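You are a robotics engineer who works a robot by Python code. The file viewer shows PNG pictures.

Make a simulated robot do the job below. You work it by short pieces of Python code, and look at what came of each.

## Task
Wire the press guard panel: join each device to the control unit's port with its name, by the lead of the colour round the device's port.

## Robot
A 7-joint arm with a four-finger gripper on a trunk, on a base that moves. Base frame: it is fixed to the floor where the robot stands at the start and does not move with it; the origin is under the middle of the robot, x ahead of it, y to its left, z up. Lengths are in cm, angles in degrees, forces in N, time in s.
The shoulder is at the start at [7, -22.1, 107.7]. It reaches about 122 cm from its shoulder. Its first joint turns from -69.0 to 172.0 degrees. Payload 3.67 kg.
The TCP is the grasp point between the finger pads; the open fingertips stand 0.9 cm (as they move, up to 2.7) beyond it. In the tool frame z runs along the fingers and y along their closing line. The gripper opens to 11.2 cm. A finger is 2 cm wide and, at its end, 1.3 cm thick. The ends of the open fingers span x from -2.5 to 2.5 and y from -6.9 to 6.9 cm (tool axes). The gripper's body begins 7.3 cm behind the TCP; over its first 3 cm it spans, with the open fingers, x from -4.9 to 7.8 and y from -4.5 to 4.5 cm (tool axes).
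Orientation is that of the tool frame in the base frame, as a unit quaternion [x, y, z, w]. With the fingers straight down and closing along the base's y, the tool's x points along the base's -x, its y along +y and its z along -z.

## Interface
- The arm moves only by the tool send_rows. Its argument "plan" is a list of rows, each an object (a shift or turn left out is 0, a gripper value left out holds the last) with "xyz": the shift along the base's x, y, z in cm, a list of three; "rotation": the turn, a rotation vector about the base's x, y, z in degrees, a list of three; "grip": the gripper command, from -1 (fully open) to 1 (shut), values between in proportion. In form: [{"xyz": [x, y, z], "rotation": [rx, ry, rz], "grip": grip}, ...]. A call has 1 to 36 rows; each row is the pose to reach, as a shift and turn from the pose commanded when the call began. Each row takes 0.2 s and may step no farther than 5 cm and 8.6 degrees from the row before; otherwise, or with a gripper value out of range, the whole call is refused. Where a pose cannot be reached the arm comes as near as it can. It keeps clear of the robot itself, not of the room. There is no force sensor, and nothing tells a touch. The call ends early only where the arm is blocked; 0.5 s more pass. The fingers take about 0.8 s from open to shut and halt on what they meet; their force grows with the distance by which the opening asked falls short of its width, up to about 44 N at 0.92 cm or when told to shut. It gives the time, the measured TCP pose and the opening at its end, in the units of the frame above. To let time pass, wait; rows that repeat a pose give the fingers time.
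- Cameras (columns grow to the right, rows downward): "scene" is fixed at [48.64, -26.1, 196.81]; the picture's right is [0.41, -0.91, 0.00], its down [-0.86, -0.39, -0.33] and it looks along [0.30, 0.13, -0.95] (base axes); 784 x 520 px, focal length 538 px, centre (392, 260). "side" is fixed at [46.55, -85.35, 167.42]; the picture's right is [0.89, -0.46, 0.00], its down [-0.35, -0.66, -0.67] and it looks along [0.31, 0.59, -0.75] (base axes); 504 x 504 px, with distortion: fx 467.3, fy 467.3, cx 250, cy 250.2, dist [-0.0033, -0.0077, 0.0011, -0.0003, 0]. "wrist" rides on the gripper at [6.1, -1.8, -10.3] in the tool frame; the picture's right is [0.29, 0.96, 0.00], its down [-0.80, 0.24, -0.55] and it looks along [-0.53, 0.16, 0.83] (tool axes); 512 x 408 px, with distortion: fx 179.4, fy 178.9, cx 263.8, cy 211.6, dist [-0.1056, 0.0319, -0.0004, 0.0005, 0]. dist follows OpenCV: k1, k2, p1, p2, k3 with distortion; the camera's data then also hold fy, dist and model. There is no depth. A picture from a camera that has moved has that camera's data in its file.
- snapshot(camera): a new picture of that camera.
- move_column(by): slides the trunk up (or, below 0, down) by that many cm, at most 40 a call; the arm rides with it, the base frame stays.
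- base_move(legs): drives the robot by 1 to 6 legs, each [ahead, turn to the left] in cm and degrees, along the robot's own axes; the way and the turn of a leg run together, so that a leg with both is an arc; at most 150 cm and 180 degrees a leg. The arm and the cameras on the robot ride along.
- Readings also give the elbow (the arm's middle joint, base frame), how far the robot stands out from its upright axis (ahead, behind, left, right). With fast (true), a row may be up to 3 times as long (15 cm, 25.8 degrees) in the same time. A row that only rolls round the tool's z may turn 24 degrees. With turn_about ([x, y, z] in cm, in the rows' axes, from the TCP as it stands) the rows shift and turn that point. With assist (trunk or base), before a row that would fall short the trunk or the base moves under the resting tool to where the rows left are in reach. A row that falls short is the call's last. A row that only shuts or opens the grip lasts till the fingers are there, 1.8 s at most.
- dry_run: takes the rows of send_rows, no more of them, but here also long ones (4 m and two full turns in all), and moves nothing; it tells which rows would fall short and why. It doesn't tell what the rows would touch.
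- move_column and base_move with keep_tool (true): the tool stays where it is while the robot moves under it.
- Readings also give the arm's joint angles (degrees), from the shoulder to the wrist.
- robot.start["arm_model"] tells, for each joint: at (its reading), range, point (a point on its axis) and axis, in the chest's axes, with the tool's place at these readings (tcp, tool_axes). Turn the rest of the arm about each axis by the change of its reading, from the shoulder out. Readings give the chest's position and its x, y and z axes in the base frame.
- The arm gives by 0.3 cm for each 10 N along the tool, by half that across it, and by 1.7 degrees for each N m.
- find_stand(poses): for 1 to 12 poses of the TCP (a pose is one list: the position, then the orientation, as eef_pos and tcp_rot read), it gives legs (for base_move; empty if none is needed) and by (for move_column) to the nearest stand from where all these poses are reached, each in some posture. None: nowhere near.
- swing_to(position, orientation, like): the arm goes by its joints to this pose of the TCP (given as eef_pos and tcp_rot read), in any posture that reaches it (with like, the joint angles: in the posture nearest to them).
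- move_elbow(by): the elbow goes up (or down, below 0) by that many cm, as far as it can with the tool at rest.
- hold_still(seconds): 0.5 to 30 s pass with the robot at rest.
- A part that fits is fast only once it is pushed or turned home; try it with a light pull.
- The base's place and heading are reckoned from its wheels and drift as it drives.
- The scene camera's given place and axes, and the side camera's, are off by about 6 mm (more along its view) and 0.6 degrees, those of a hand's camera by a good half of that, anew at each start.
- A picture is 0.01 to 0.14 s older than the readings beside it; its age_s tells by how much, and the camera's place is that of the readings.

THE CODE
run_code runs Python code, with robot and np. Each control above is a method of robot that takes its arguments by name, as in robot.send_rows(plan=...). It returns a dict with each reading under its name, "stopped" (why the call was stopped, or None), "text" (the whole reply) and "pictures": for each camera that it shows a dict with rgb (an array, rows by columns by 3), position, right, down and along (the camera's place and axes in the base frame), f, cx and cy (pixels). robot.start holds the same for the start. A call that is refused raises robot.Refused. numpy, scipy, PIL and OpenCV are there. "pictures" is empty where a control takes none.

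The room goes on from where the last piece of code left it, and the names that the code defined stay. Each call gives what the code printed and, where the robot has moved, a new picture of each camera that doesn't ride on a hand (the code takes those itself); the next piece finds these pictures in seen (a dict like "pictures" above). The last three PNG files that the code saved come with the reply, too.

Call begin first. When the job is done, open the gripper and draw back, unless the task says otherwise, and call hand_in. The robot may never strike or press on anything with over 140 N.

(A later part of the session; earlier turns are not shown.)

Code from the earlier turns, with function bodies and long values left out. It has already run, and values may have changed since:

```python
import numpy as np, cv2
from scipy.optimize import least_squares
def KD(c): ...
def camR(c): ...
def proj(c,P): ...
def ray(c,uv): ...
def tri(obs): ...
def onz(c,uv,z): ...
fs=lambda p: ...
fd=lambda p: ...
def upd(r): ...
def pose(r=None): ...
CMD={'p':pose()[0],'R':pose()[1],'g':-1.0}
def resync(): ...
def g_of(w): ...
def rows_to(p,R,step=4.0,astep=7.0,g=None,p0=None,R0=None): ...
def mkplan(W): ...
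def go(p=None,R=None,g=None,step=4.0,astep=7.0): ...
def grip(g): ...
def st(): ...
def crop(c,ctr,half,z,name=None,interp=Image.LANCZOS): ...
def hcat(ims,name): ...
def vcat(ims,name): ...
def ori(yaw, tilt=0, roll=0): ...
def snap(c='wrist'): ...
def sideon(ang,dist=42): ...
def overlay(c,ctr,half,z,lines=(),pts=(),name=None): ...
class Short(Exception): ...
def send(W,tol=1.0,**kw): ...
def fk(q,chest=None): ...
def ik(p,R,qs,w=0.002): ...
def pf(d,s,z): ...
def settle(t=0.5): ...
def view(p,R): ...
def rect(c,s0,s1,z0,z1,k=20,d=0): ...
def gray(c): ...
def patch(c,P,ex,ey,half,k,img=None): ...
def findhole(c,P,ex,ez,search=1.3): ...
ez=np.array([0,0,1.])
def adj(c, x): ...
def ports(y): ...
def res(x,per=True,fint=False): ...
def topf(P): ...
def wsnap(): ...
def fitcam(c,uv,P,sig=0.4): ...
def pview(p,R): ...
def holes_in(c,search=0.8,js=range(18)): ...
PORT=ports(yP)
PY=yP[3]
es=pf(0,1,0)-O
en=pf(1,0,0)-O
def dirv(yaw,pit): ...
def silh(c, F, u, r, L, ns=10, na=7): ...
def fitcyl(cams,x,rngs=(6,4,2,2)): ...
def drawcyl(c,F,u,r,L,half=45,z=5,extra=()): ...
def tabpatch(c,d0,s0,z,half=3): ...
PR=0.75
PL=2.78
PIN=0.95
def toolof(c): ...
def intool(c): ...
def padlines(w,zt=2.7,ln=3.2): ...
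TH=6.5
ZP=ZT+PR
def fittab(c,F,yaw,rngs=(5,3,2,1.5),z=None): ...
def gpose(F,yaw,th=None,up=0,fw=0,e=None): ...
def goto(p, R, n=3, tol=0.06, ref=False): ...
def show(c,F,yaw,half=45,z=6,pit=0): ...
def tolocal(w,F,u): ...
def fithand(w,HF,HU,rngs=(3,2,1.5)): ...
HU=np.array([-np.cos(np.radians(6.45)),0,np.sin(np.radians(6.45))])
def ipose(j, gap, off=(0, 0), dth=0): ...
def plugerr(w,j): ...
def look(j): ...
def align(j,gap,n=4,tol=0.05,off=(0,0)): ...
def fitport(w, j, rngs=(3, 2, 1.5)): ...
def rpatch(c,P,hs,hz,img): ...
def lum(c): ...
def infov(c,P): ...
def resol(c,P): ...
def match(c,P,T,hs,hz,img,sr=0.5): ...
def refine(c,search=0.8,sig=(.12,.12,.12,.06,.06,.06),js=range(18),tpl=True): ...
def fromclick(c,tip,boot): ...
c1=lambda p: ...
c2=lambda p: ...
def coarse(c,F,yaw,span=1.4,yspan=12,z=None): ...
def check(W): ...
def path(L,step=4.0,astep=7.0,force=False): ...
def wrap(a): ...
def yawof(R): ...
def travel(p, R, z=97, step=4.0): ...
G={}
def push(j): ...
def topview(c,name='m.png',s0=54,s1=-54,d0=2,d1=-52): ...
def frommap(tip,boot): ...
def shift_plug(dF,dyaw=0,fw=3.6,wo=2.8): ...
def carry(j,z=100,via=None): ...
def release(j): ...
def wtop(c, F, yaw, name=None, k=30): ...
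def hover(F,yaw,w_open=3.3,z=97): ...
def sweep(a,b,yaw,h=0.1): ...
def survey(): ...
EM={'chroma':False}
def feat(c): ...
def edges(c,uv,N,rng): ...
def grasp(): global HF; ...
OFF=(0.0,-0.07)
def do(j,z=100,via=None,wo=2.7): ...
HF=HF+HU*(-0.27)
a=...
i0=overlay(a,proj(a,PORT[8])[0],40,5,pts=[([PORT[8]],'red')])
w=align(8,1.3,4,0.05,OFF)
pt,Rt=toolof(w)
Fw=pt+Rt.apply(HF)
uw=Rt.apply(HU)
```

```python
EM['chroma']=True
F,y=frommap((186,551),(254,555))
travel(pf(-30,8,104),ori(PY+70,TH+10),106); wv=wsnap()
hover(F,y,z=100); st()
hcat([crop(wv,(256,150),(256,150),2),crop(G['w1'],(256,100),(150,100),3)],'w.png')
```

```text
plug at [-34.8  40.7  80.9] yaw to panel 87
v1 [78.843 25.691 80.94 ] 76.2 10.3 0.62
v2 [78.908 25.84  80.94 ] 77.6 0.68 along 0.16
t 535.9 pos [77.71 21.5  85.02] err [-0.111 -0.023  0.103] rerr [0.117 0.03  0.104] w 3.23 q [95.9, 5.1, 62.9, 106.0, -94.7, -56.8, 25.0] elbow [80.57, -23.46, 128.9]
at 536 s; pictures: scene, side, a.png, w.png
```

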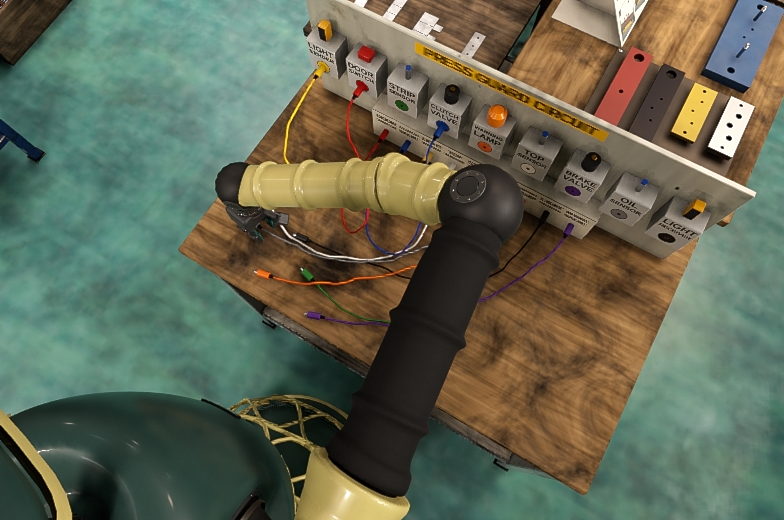

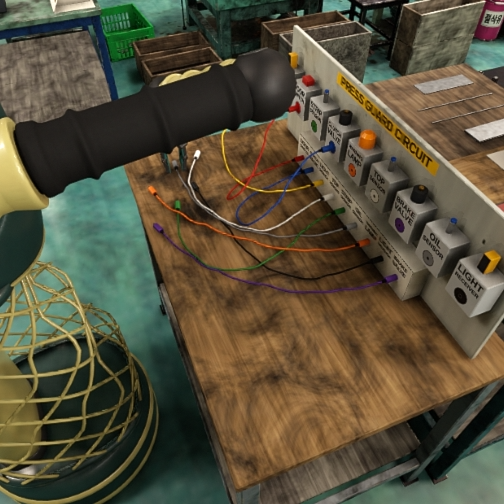

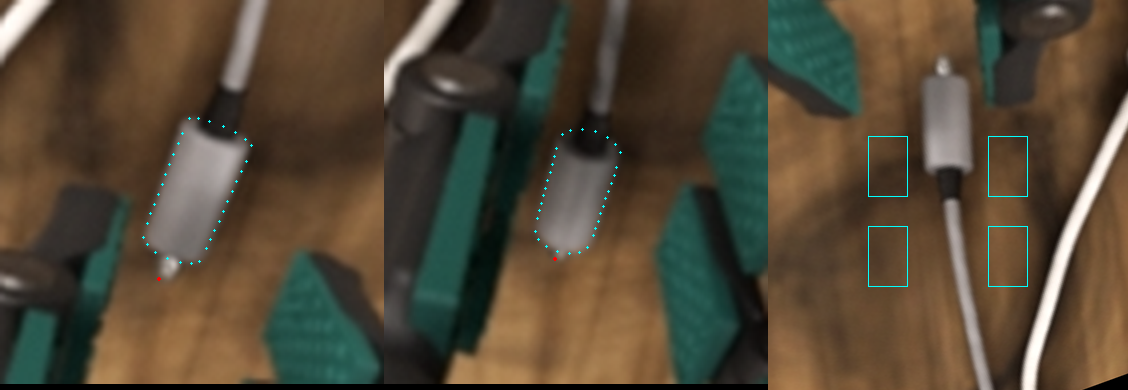

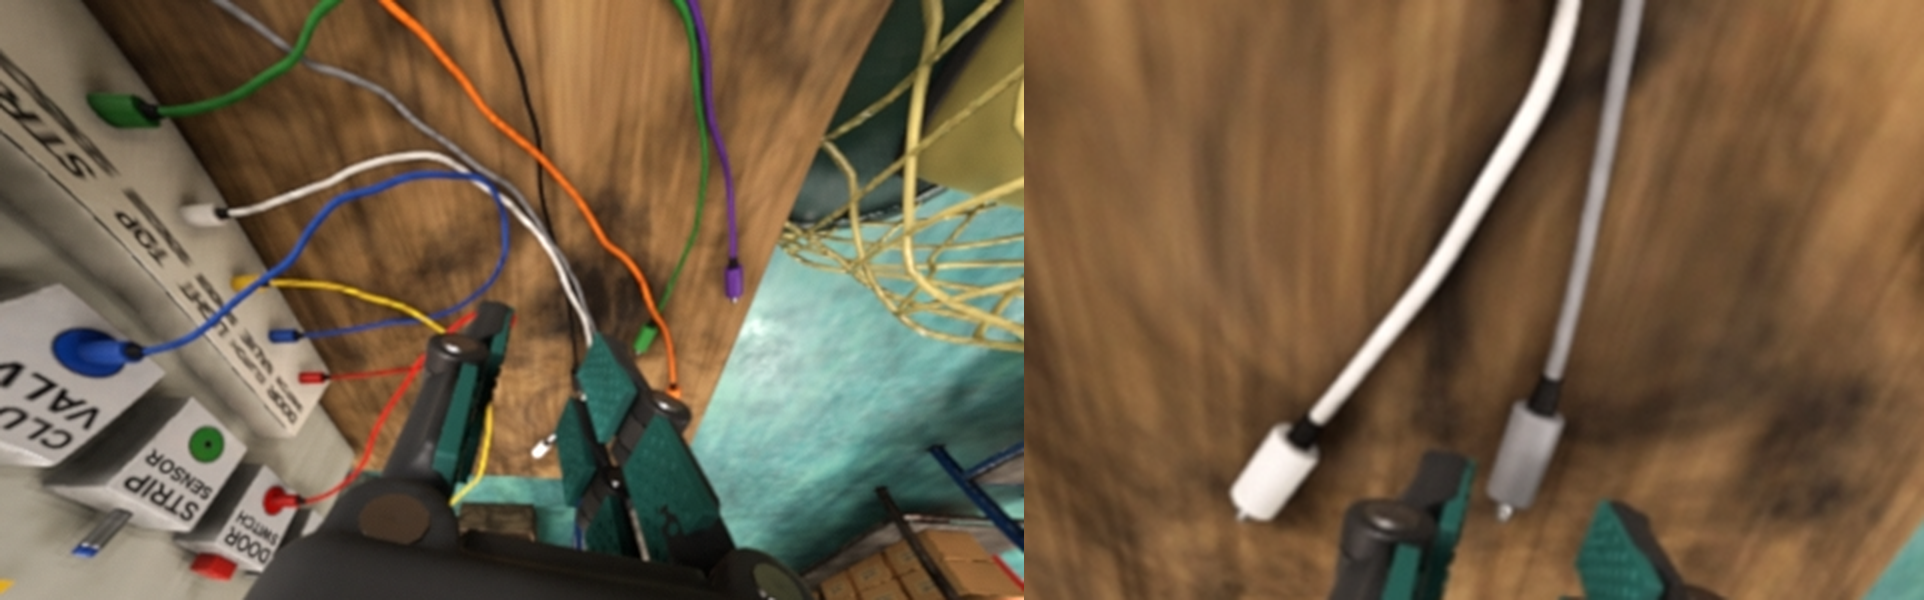

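```python
def fitfree(cams,F,yaw,rngs=(3,2,1.5)):
    # shared direction; each view may shift a little (pose noise)
    n=len(cams); x=np.r_[F,yaw,0,np.zeros(3*n)]
    for rng in rngs:
        S=lambda y,i:silh(cams[i],y[:3]+y[5+3*i:8+3*i],dirv(*y[3:5]),PR,PL,14,7)
        E=[]
        for i,c in enumerate(cams):
            uv,N,tag=S(x,i); e,g=edges(c,uv,N,rng); wt=np.clip(g/np.percentile(g,60),0,1); wt[tag==3]*=.3; E.append((e,N,wt))
        f=lambda y:np.r_[np.concatenate([((S(y,i)[0]-e)*N).sum(1)*wt for i,(e,N,wt) in enumerate(E)]),y[5:]*3]
        x=least_squares(f,x,loss='cauchy',f_scale=0.4).x
    return x
def sidecheck(dy=-85):
    F,y=G['F'],G['yaw']; c=F-dirv(y,0)*1.4
    p=c+dirv(y+dy,0)*1.5; p[2]=86.5
    go(CMD['p']+[0,0,3]); path([(p+[0,0,2],ori(y+dy,30)),(p,ori(y+dy,30))]); ws=wsnap()
    F1,y1,q=fittab(ws,F,y,(4,3,2)); x=fitfree([G['w1'],ws],F,y,(4,3,2,1.5)); print('side',F1,y1,'free',x[:5])
    return hcat([show(G['w1'],x[:3]+x[5:8],x[3],40,5,x[4]),show(ws,x[:3]+x[8:11],x[3],40,5,x[4])],'w.png'),x
_,x=sidecheck()
```

```text
side [78.757 25.908 80.94 ] 79.33298621375579 free [78.824 25.747 81.762 78.498 -1.511]
at 540 s; pictures: scene, side, w.png
```

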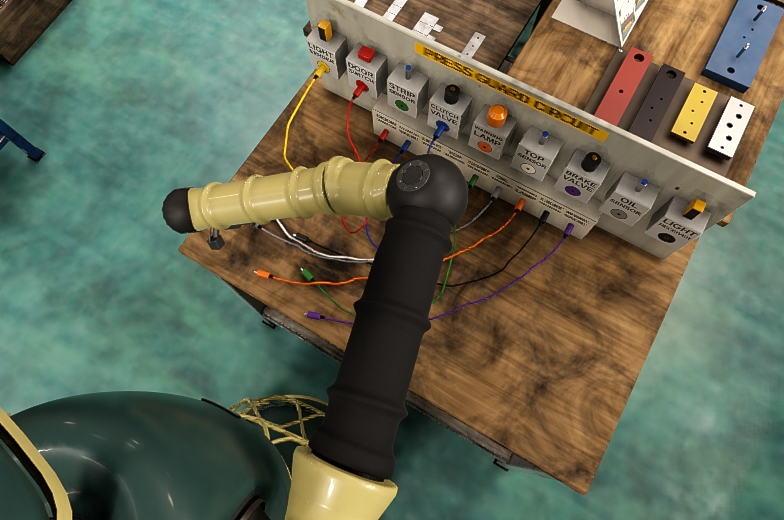

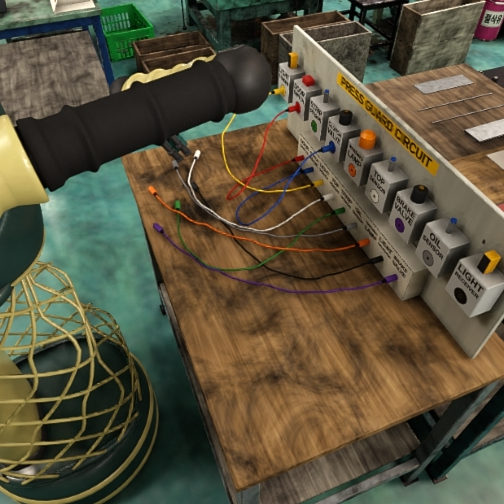

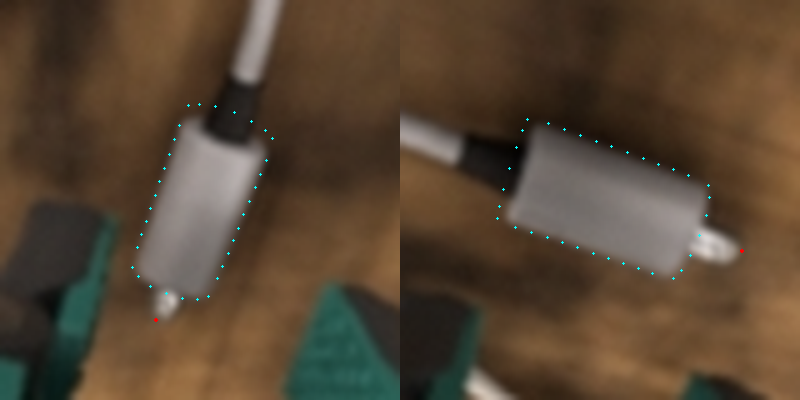

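```python
hover(np.array([78.83,25.8,ZP]),78.5,z=89)
G['yaw']=78.5
grip(g_of(2.7)); grasp(); print(carry(16,via=[(-37,26,96,70),(-35,8,110,40),(-28,-14,112,10),(-16,-29,105,0)])); st()
hcat(G['ims']+[crop(G['wl'],(256,204),(256,204),1)],'b.png')
```

```text
v1 [78.834 25.801 80.94 ] 80.4 10.5 0.59
v2 [78.781 25.752 80.94 ] 80.6 0.68 along -0.06
down dz 0.01 reading 82.97 dyaw -0.6 0.62
before [-4.017 -0.001  2.407] 6.14
width 1.51 shut (array([-0.05 ,  0.024]), 0.19672408216870274) lifted (array([-0.077, -0.001]), 0.20234628352305073)
HF [-3.94   0.019  2.398]
in hand (array([-0.024,  0.071]), 0.8378363033570385)
align 2 (2, 5) [-0.038 -0.031  0.082] [-0.137  0.133]
align 3 (2, 5) [ 0.039 -0.029 -0.018] [-0.094  0.073]
(array([-0.024,  0.071]), 0.8378363033570385)
t 561.9 pos [100.26 -47.79  99.6 ] err [ 0.02  -0.168  0.034] rerr [-0.238 -0.049  0.027] w 1.51 q [112.8, 60.7, 54.4, 94.0, -83.7, -69.1, 35.9] elbow [55.48, -65.95, 134.08]
at 562 s; pictures: scene, side, a.png, b.png
```

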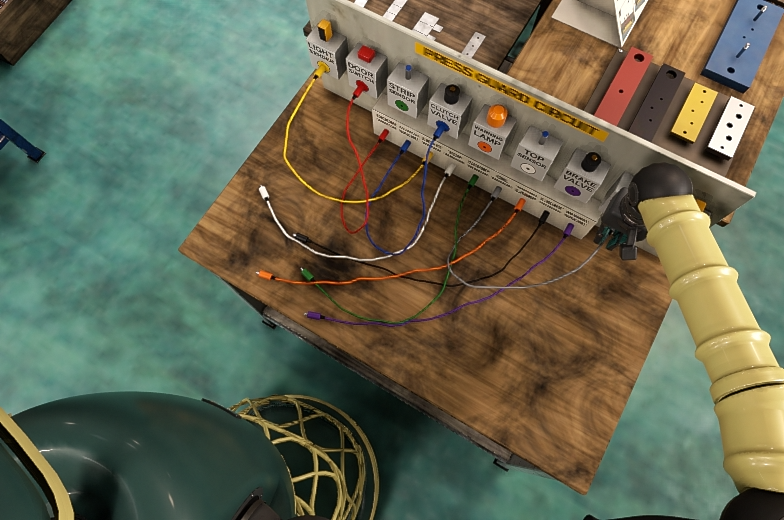

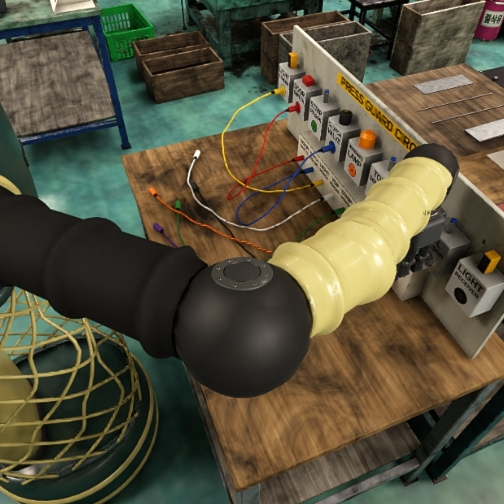

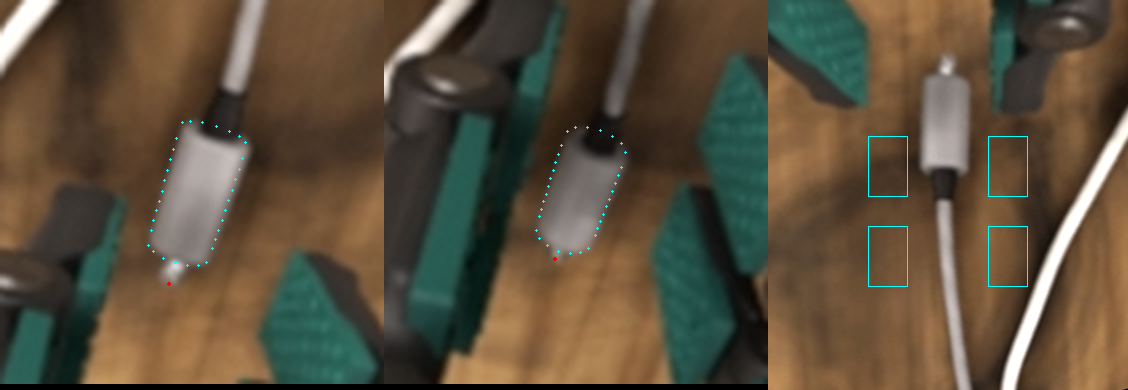

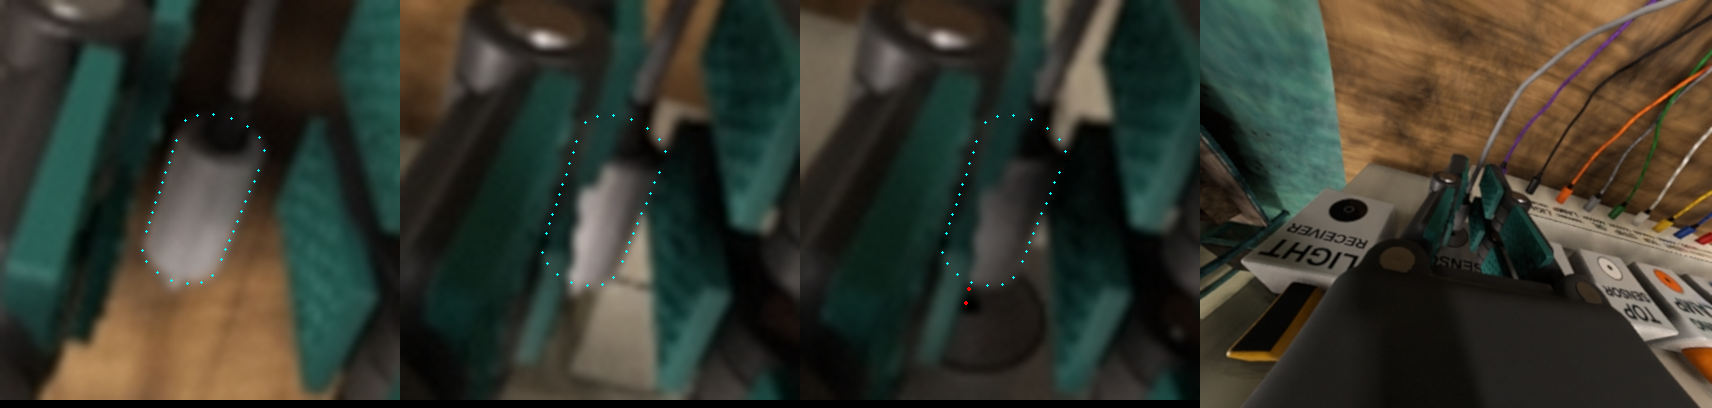

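```python
if push(16):
    release(16); EM['chroma']=False
    go(CMD['p']-en*8+[0,0,3])
    hover(*frommap((323,697),(390,683)),z=108)
st()
```

```text
adv 0.25 tip [ 0.175  0.019 -0.028] [-0.16  0.07] slip [-0.08  0.28] (2, 5) 1.48
 adv 0.6 tip [ 0.4    0.006 -0.033] [-0.19 -0.27] slip [-0.25  0.16] (2, 6) 1.48
 adv 0.95 tip [ 0.725  0.007 -0.028] [-0.19 -0.29] slip [0.54 0.32] (2, 4) 1.48
 adv 1.25 tip [ 0.951 -0.001 -0.038] [-0.13 -0.27] slip [0.21 0.26] (1, 4) 1.48
 adv 1.5 tip [ 0.931  0.007 -0.031] [-0.09 -0.69] slip [0.01 0.33] (1, 4) 1.48
 pull tip [ 0.937  0.002 -0.021] [-0.09  0.28]
gap (-0.307, 0.15)
plug at [-44.3  31.6  80.9] yaw to panel 102
v1 [68.213 17.28  80.94 ] 95.6 9.5 0.82
v2 [68.274 17.298 80.94 ] 96.2 0.88 along 0.01
t 577.6 pos [68.57 13.04 84.85] err [-0.06   0.031 -0.067] rerr [-0.083 -0.065 -0.229] w 3.26 q [98.9, 11.3, 58.5, 122.2, -101.0, -54.1, 16.5] elbow [80.22, -29.34, 131.13]
at 578 s; pictures: scene, side, b.png, a.png
```

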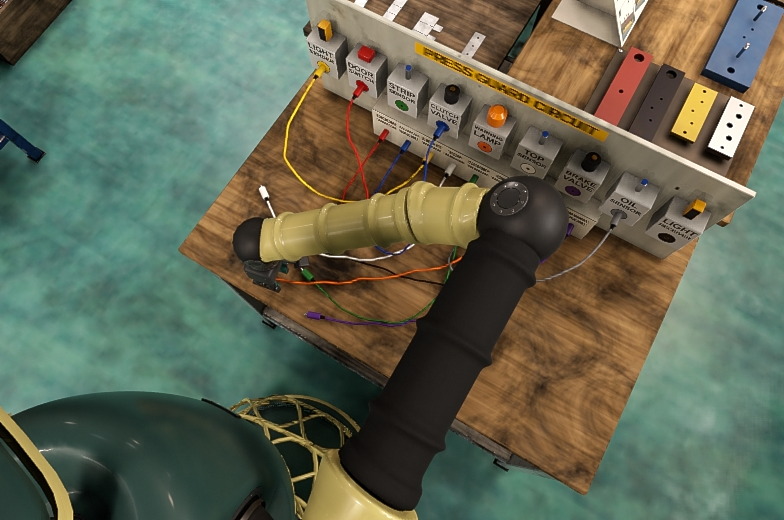

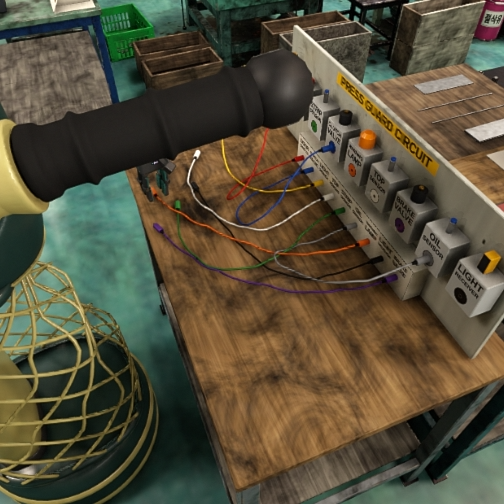

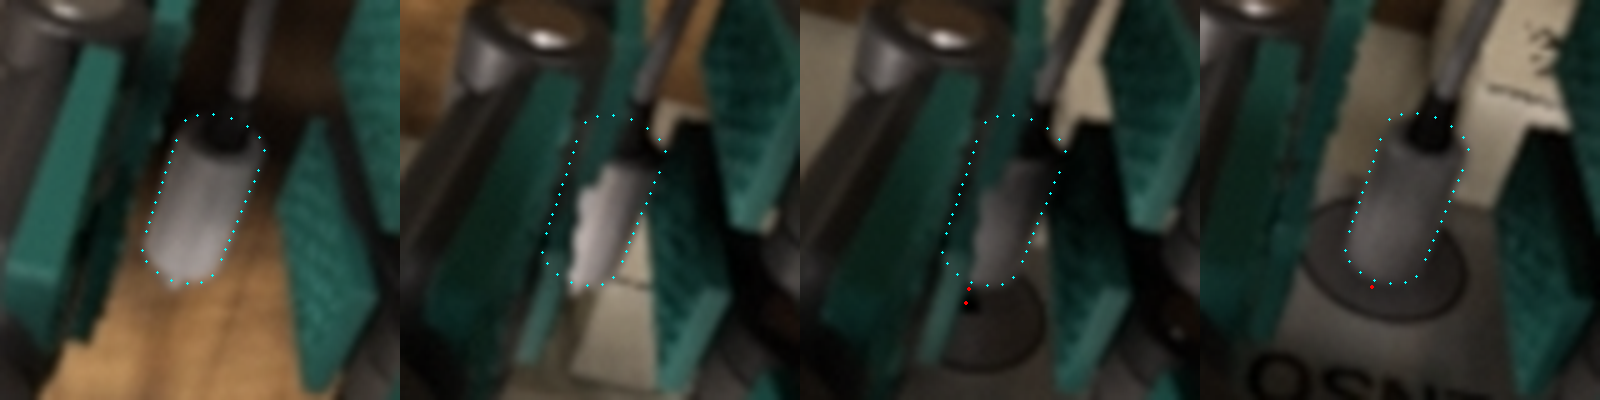

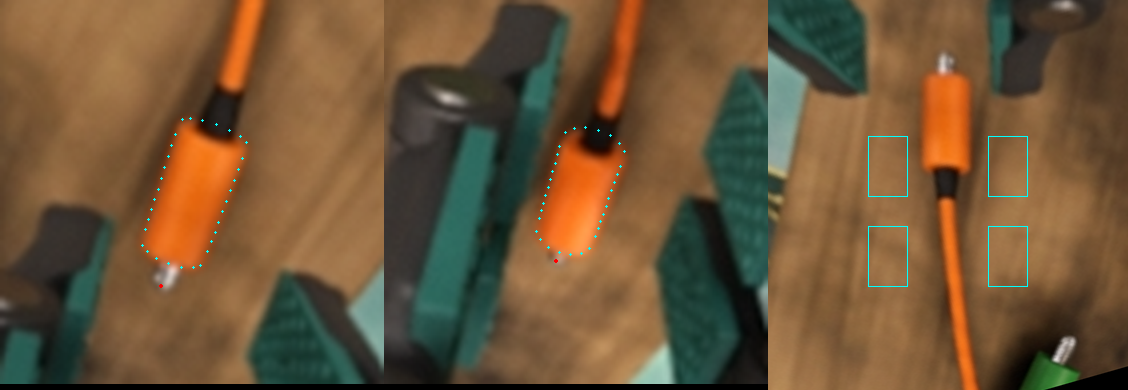

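```python
if do(13,via=[(-40,20,94,75),(-32,8,105,35),(-18,1,104,0)]):
    go(CMD['p']-en*8+[0,0,4]); survey()
```

```text
down dz -0.03 reading 83.01 dyaw 2.3 0.56
before [-4.061  0.012  2.439] 6.38
width 1.53 shut (array([ 0.109, -0.012]), 0.12714986029065536) lifted (array([ 0.114, -0.026]), 0.13321061278648033)
HF [-4.174 -0.006  2.452]
in hand (array([0.022, 0.007]), 0.1780853506900224)
align 1 (3, 6) [ 0.031  0.051 -0.028] [0.267 0.046]
align 4 (3, 6) [ 0.017 -0.147  0.049] [ 0.224 -0.15 ]
 adv 0.25 tip [ 0.228 -0.026 -0.046] [ 0.28 -0.2 ] slip [0.05 0.03] (3, 7) 1.53
 adv 0.6 tip [ 0.38  -0.018 -0.042] [0.28 0.07] slip [0.04 0.05] (3, 7) 1.53
 adv 0.95 tip [ 0.682 -0.016 -0.04 ] [ 0.39 -0.21] slip [0.01 0.05] (3, 7) 1.53
 adv 1.25 tip [ 0.955 -0.013 -0.037] [ 0.35 -0.01] slip [-0.04  0.06] (3, 8) 1.53
 adv 1.5 tip [ 0.955 -0.01  -0.036] [ 0.44 -0.18] slip [-0.05  0.06] (3, 8) 1.53
 pull tip [ 0.943 -0.009 -0.029] [0.55 0.73]
gap (0.043, 0.33)
t 599.8 pos [ 98.52 -17.42 105.53] err [-0.009 -0.115  0.01 ] rerr [ 0.136 -0.016 -0.164] w 3.16 q [116.2, 39.9, 58.1, 104.1, -79.9, -69.1, 64.1] elbow [67.18, -53.35, 141.25]
t 604.7 pos [ 81.22 -66.29 107.93] err [-0.24  -0.479 -0.07 ] rerr [-0.08   0.159 -0.167] w 3.16 q [138.3, 89.9, 48.4, 106.5, -92.9, -91.9, 42.6] elbow [32.39, -74.4, 124.94]
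at 605 s; pictures: scene, side, b.png, m.png
```

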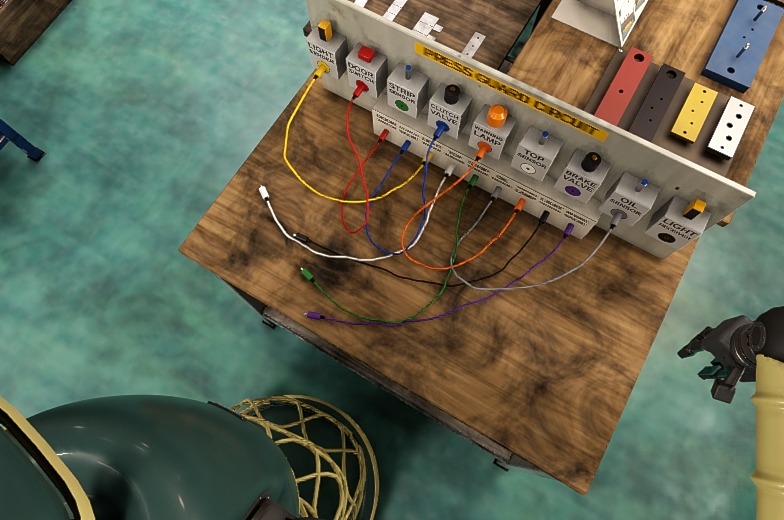

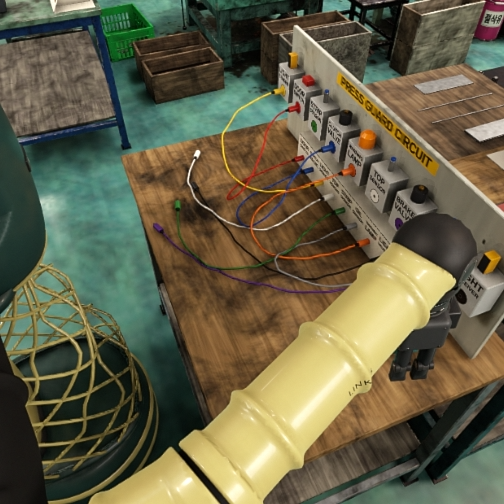

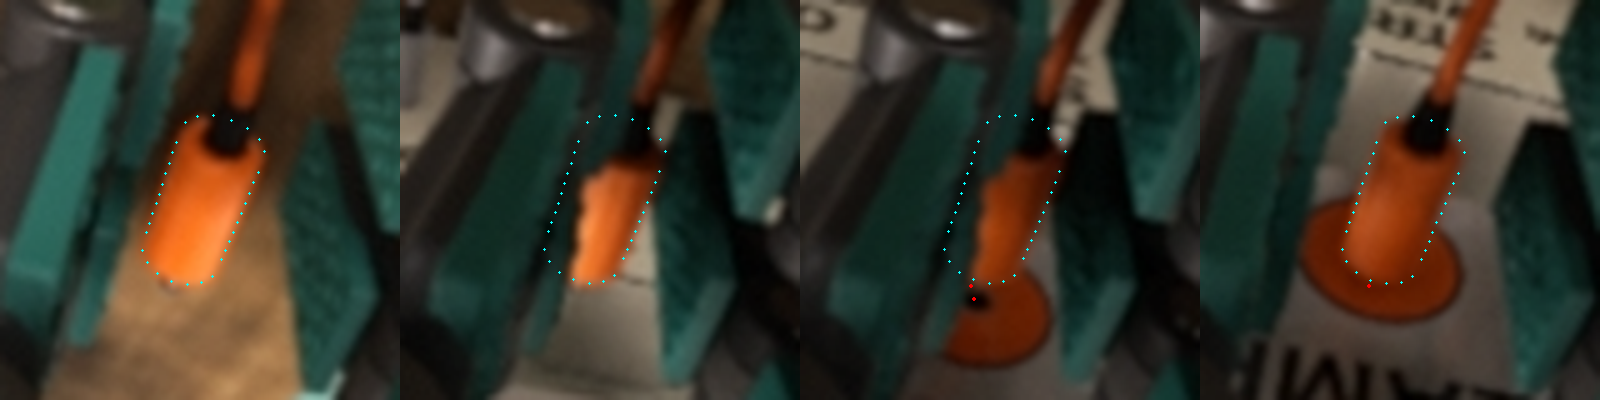

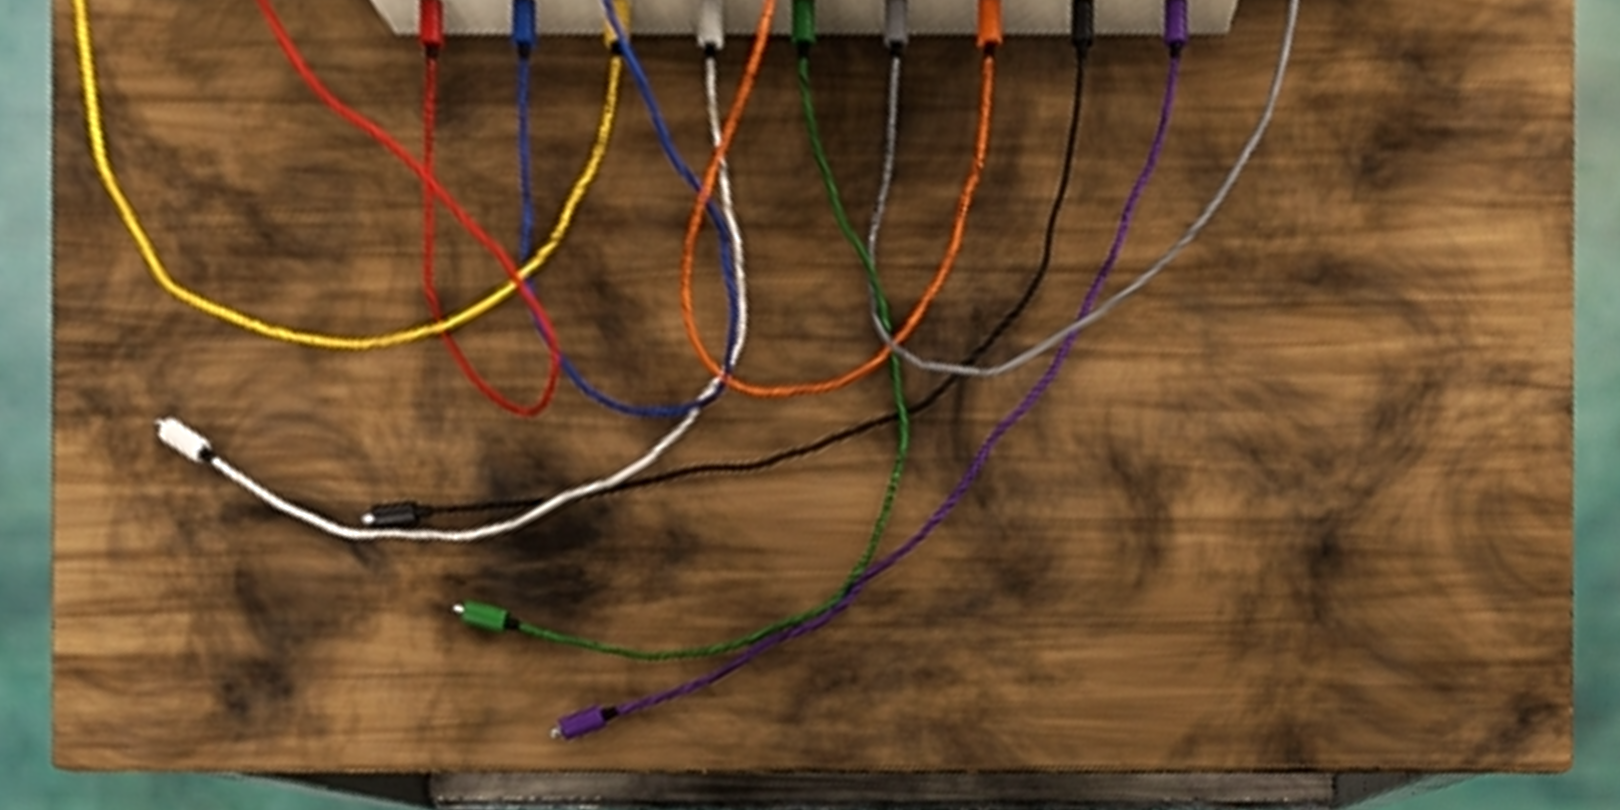

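```python
hover(*frommap((453,607),(518,625)),z=108); st()
```

```text
plug at [-38.7  23.   80.9] yaw to panel 75
v1 [72.965  8.749 80.94 ] 68.3 8.9 0.79
v2 [72.855  8.698 80.94 ] 67.6 0.85 along -0.09
t 614.0 pos [71.49  4.58 84.92] err [ 0.11  -0.181  0.003] rerr [ 0.188 -0.009 -0.367] w 3.26 q [102.7, 20.1, 53.8, 126.9, -104.8, -52.4, 40.5] elbow [77.87, -37.07, 133.07]
at 614 s; pictures: scene, side, a.png
```

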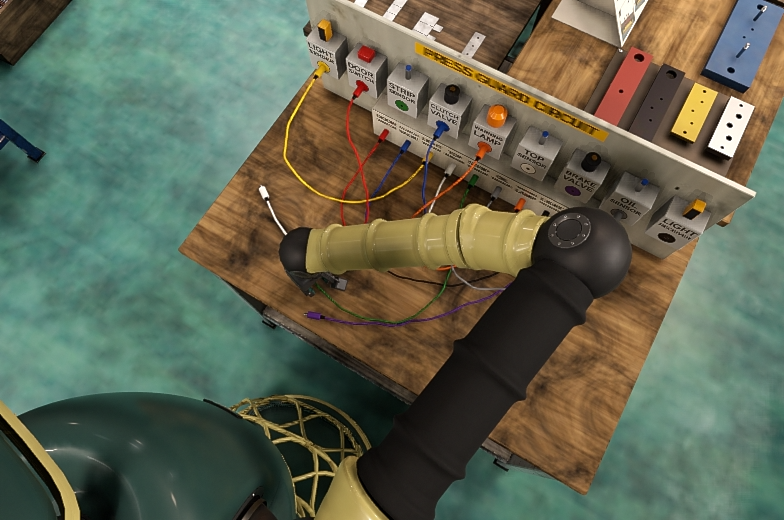

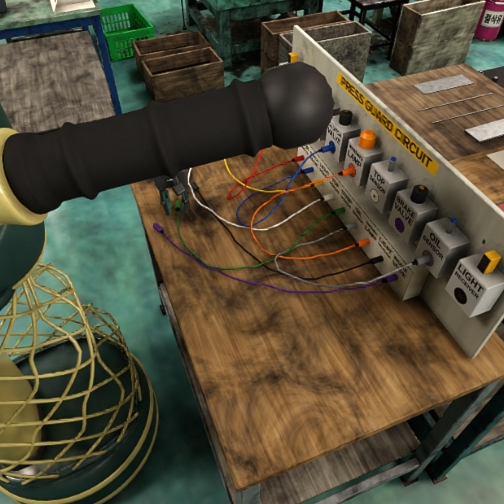

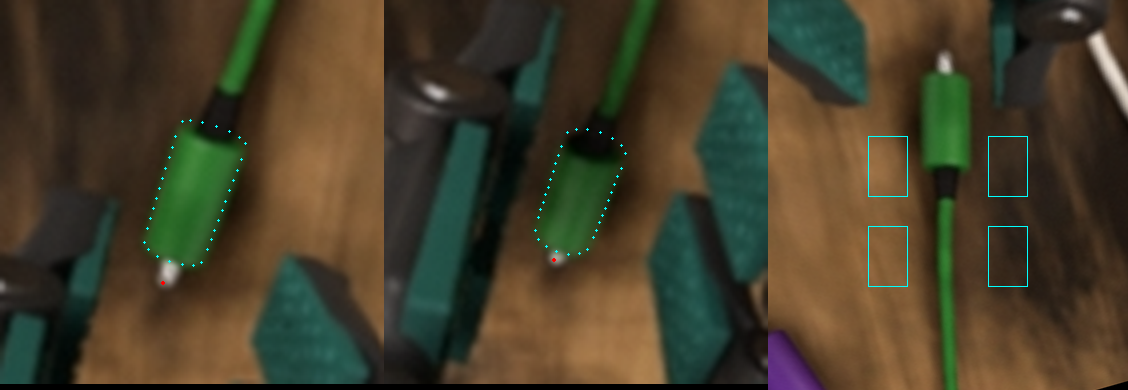

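```python
grip(g_of(2.7)); grasp(); print(carry(11,via=[(-34,19,96,45),(-23,19,102,10),(-16,20,101.5,0)])); st()
hcat(G['ims']+[crop(G['wl'],(256,204),(256,204),1)],'b.png')
```

```text
down dz 0.02 reading 82.93 dyaw 1.2 0.76
before [-3.89  -0.138  2.382] 6.04
width 1.52 shut (array([ 0.013, -0.03 ]), 0.12431328481973546) lifted (array([ 0.098, -0.05 ]), 0.11013349950939726)
HF [-3.987 -0.03   2.393]
in hand (array([-0.004, -0.014]), 0.21364360915384492)
align 2 (0, 5) [ 0.112 -0.017  0.015] [ 0.112 -0.042]
align 1 (0, 5) [ 0.024  0.033 -0.031] [ 0.069 -0.104]
(array([-0.004, -0.014]), 0.21364360915384492)
t 626.5 pos [105.56   2.06  99.61] err [ 0.067 -0.014  0.074] rerr [ 0.017  0.136 -0.335] w 1.52 q [107.0, 17.9, 61.3, 85.5, -76.6, -66.4, 68.2] elbow [77.44, -35.45, 137.49]
at 627 s; pictures: scene, side, b.png
```

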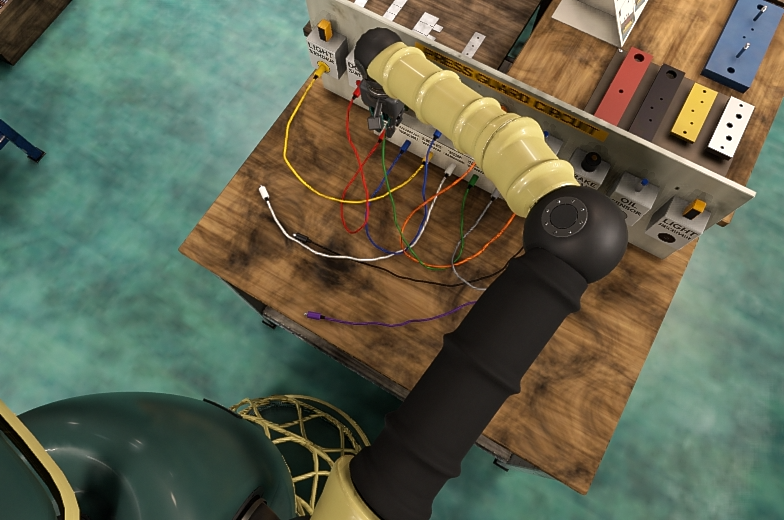

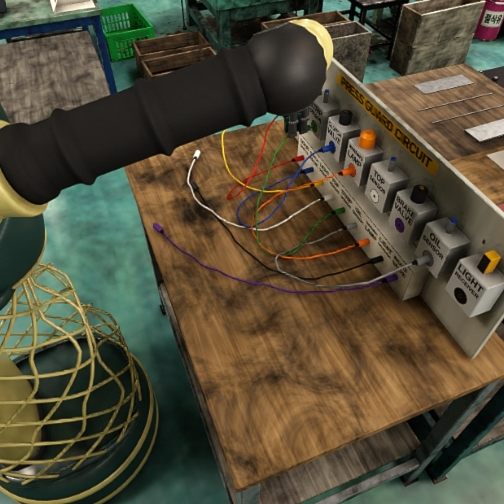

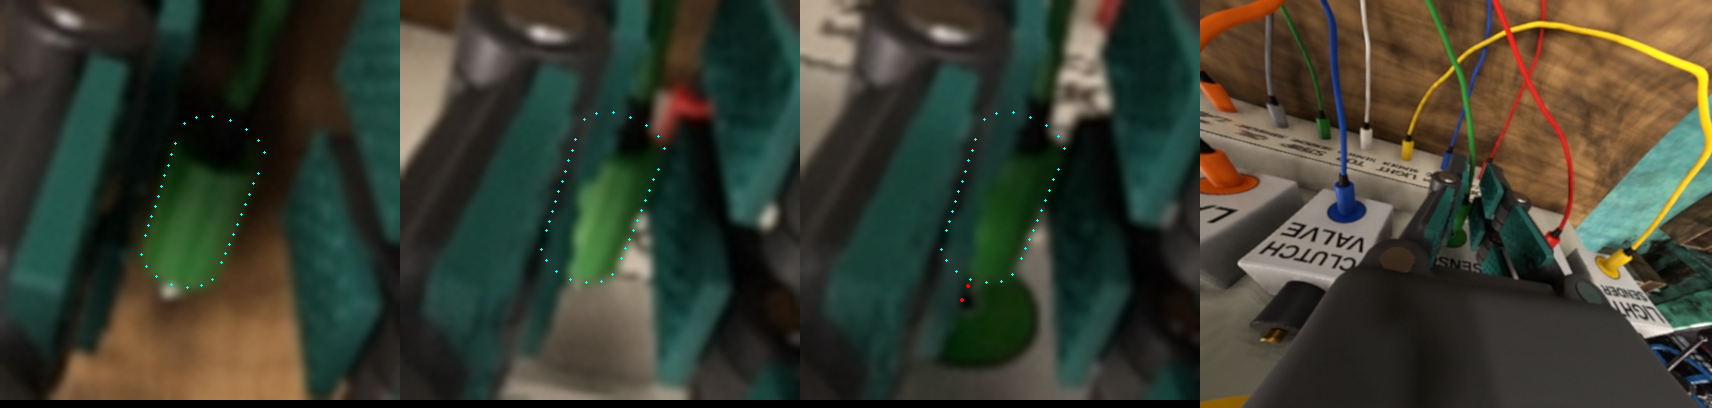

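```python
if push(11):
    release(11)
    go(CMD['p']-en*10+[0,0,1])
    hover(*frommap((155,421),(212,461)),z=106)
st()
```

```text
adv 0.25 tip [ 0.17  -0.056 -0.06 ] [ 0.12 -0.09] slip [0.09 0.01] (0, 5) 1.52
 adv 0.6 tip [ 0.377 -0.062 -0.077] [-0.01 -0.27] slip [ 0.09 -0.  ] (0, 5) 1.52
 adv 0.95 tip [ 0.478 -0.042 -0.064] [ 0.01 -0.53] slip [0.1  0.03] (0, 5) 1.52
 adv 1.25 tip [ 0.844 -0.046 -0.069] [-0.16 -0.48] slip [0.04 0.05] (0, 5) 1.52
 adv 1.5 tip [ 0.973 -0.06  -0.082] [-0.01 -0.57] slip [0.01 0.05] (0, 5) 1.52
 adv 1.7 tip [ 0.96  -0.05  -0.083] [ 0.09 -0.91] slip [-0.    0.05] (0, 5) 1.52
 pull tip [ 0.928 -0.046 -0.056] [-0.06  0.39]
gap (0.045, 0.32)
plug at [-26.6  42.9  80.9] yaw to panel 55
v1 [87.123 27.08  80.94 ] 49.6 11.1 0.85
v2 [87.153 27.063 80.94 ] 50.1 0.79 along 0.01
t 639.9 pos [84.52 23.57 84.99] err [ 0.178 -0.241  0.073] rerr [-0.243  0.084 -0.377] w 3.3 q [97.1, 1.7, 61.9, 96.6, -90.7, -57.1, 45.2] elbow [80.45, -20.4, 129.61]
at 640 s; pictures: scene, side, b.png, a.png
```

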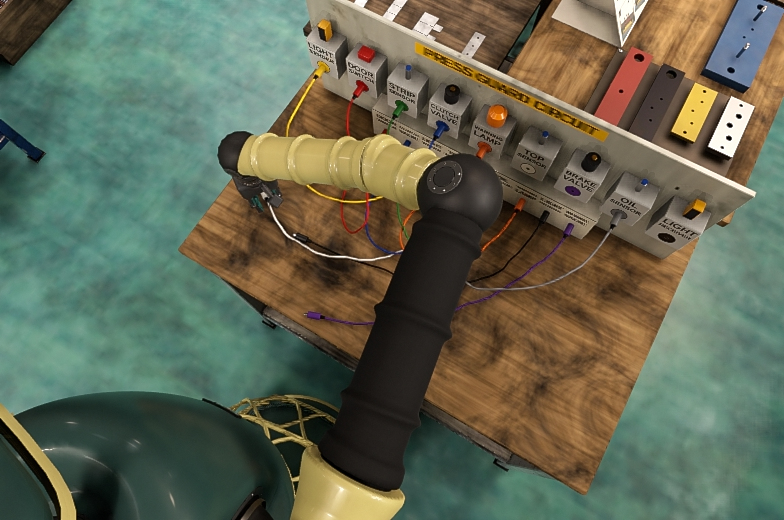

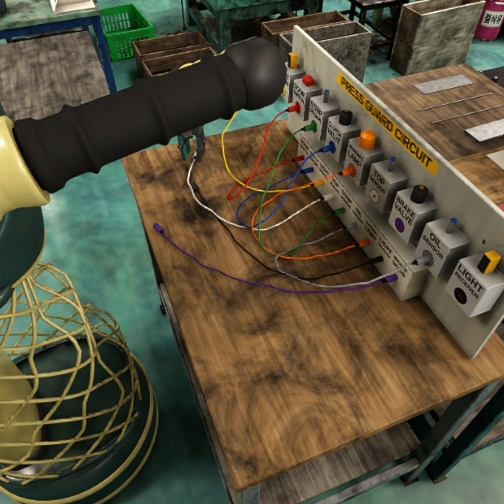

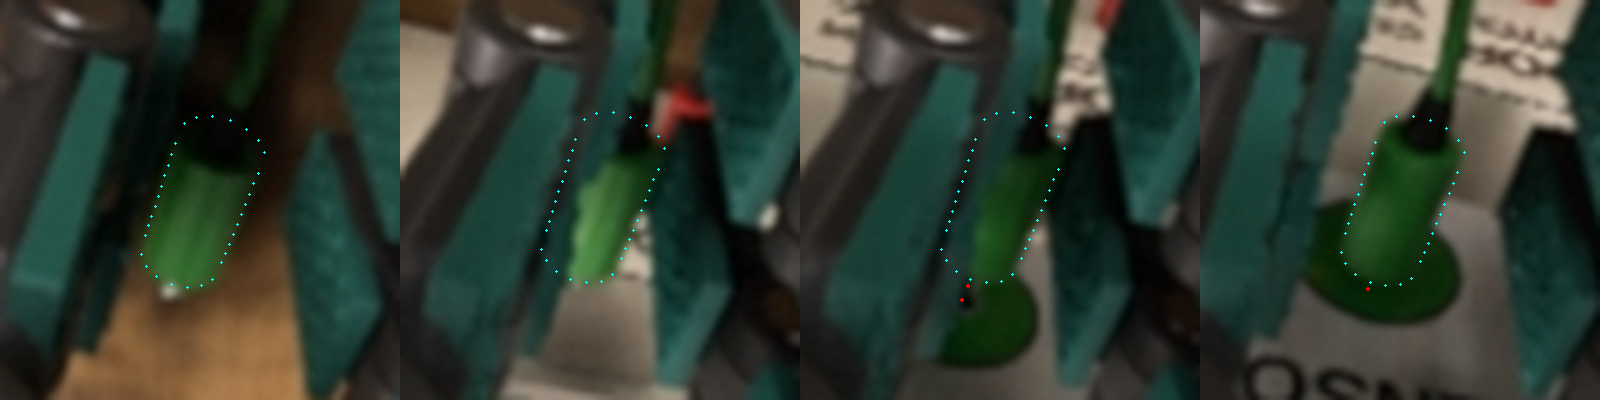

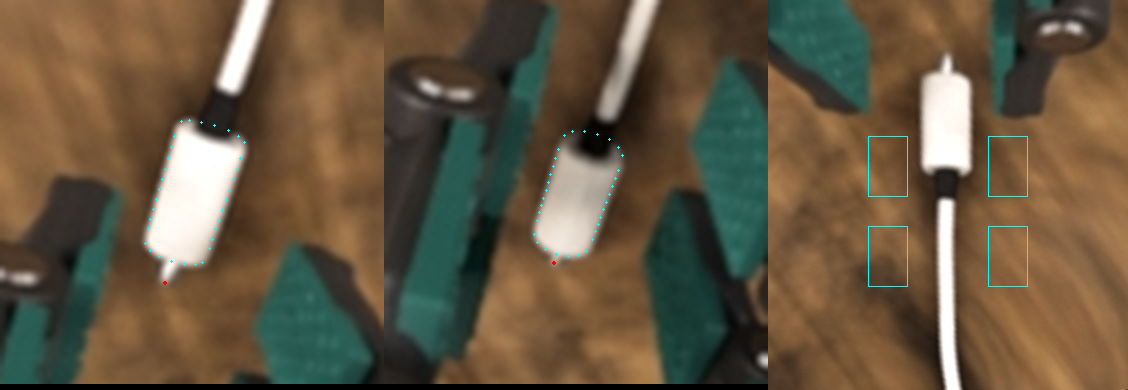

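```python
grip(g_of(2.7)); grasp(); print(carry(14,via=[(-34,30,95,60),(-39,12,103,40),(-34,-5,104,15),(-20,-10,103,0)])); st()
hcat(G['ims']+[crop(G['wl'],(256,204),(256,204),1)],'b.png')
```

```text
down dz 0.05 reading 82.92 dyaw 1.0 0.79
before [-3.957 -0.015  2.466] 6.73
width 1.53 shut (array([0.091, 0.002]), 0.0637095066930694) lifted (array([ 0.108, -0.005]), 0.09605544401459551)
HF [-4.064  0.015  2.479]
in hand (array([0.011, 0.002]), 0.31633611095676173)
align 1 (1, 3) [-0.035  0.049 -0.032] [0.172 0.06 ]
align 4 (1, 5) [ 0.019 -0.021 -0.05 ] [0.164 0.062]
(array([0.011, 0.002]), 0.31633611095676173)
t 660.1 pos [102.25 -27.85  99.45] err [ 0.048 -0.208 -0.013] rerr [-0.047  0.099 -0.23 ] w 1.53 q [112.9, 44.8, 53.4, 98.0, -82.0, -64.7, 53.8] elbow [65.34, -56.91, 138.4]
at 660 s; pictures: scene, side, b.png
```

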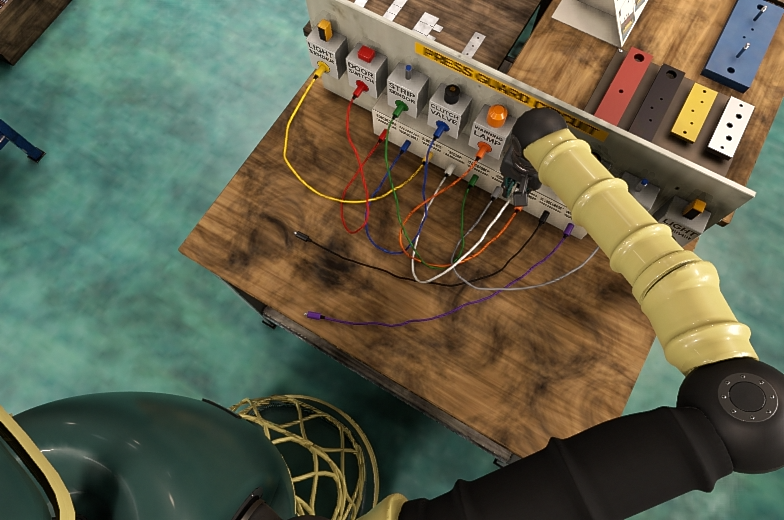

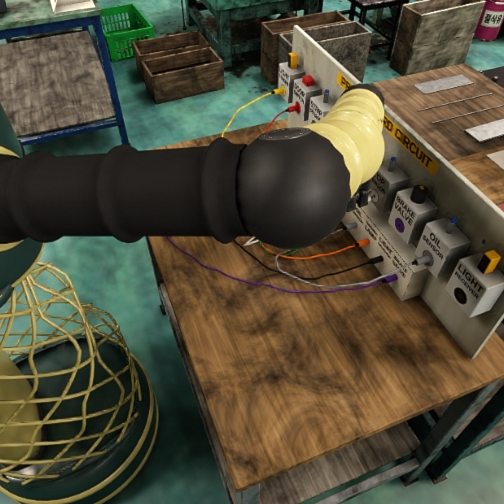

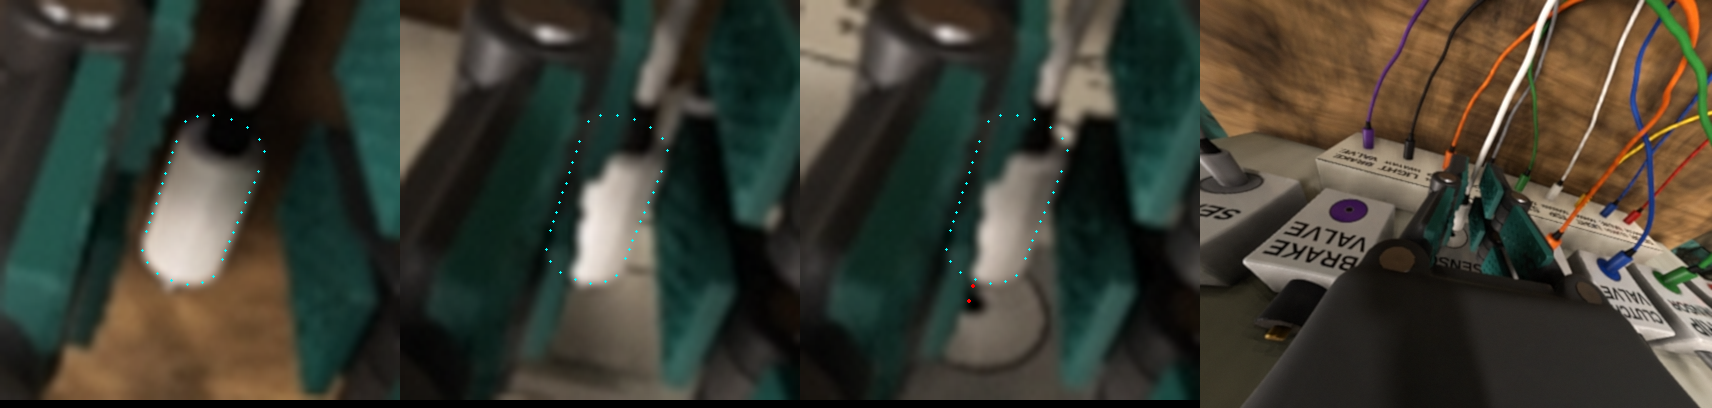

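```python
if push(14):
    release(14)
    go(CMD['p']-en*12+[0,0,2])
    hover(*frommap((362,519),(428,511)),z=107)
st()
```

```text
adv 0.25 tip [ 0.214  0.007 -0.057] [0.   0.21] slip [0.01 0.03] (1, 5) 1.53
 adv 0.6 tip [ 0.376  0.005 -0.047] [ 0.   -0.02] slip [0.   0.04] (1, 5) 1.53
 adv 0.95 tip [ 0.565  0.013 -0.047] [-0.05 -0.29] slip [0.01 0.03] (1, 5) 1.53
 adv 1.25 tip [ 0.936  0.002 -0.043] [-0.01 -0.27] slip [-0.04  0.04] (1, 5) 1.53
 adv 1.5 tip [ 0.98  -0.013 -0.053] [ 0.09 -0.47] slip [-0.05  0.04] (1, 5) 1.53
 pull tip [ 0.963  0.006 -0.025] [-0.1   0.12]
gap (0.042, 0.13)
plug at [-32.5  29.1  80.9] yaw to panel 97
v1 [80.321 14.018 80.94 ] 86.5 8.8 0.91
v2 [80.35  13.947 80.94 ] 86.7 0.82 along -0.07
t 674.9 pos [80.13  9.61 84.86] err [ 0.071 -0.124 -0.057] rerr [ 0.065 -0.191 -0.324] w 3.29 q [99.5, 17.1, 58.4, 112.8, -93.7, -53.6, 8.0] elbow [78.93, -34.5, 130.93]
at 675 s; pictures: scene, side, b.png, a.png
```

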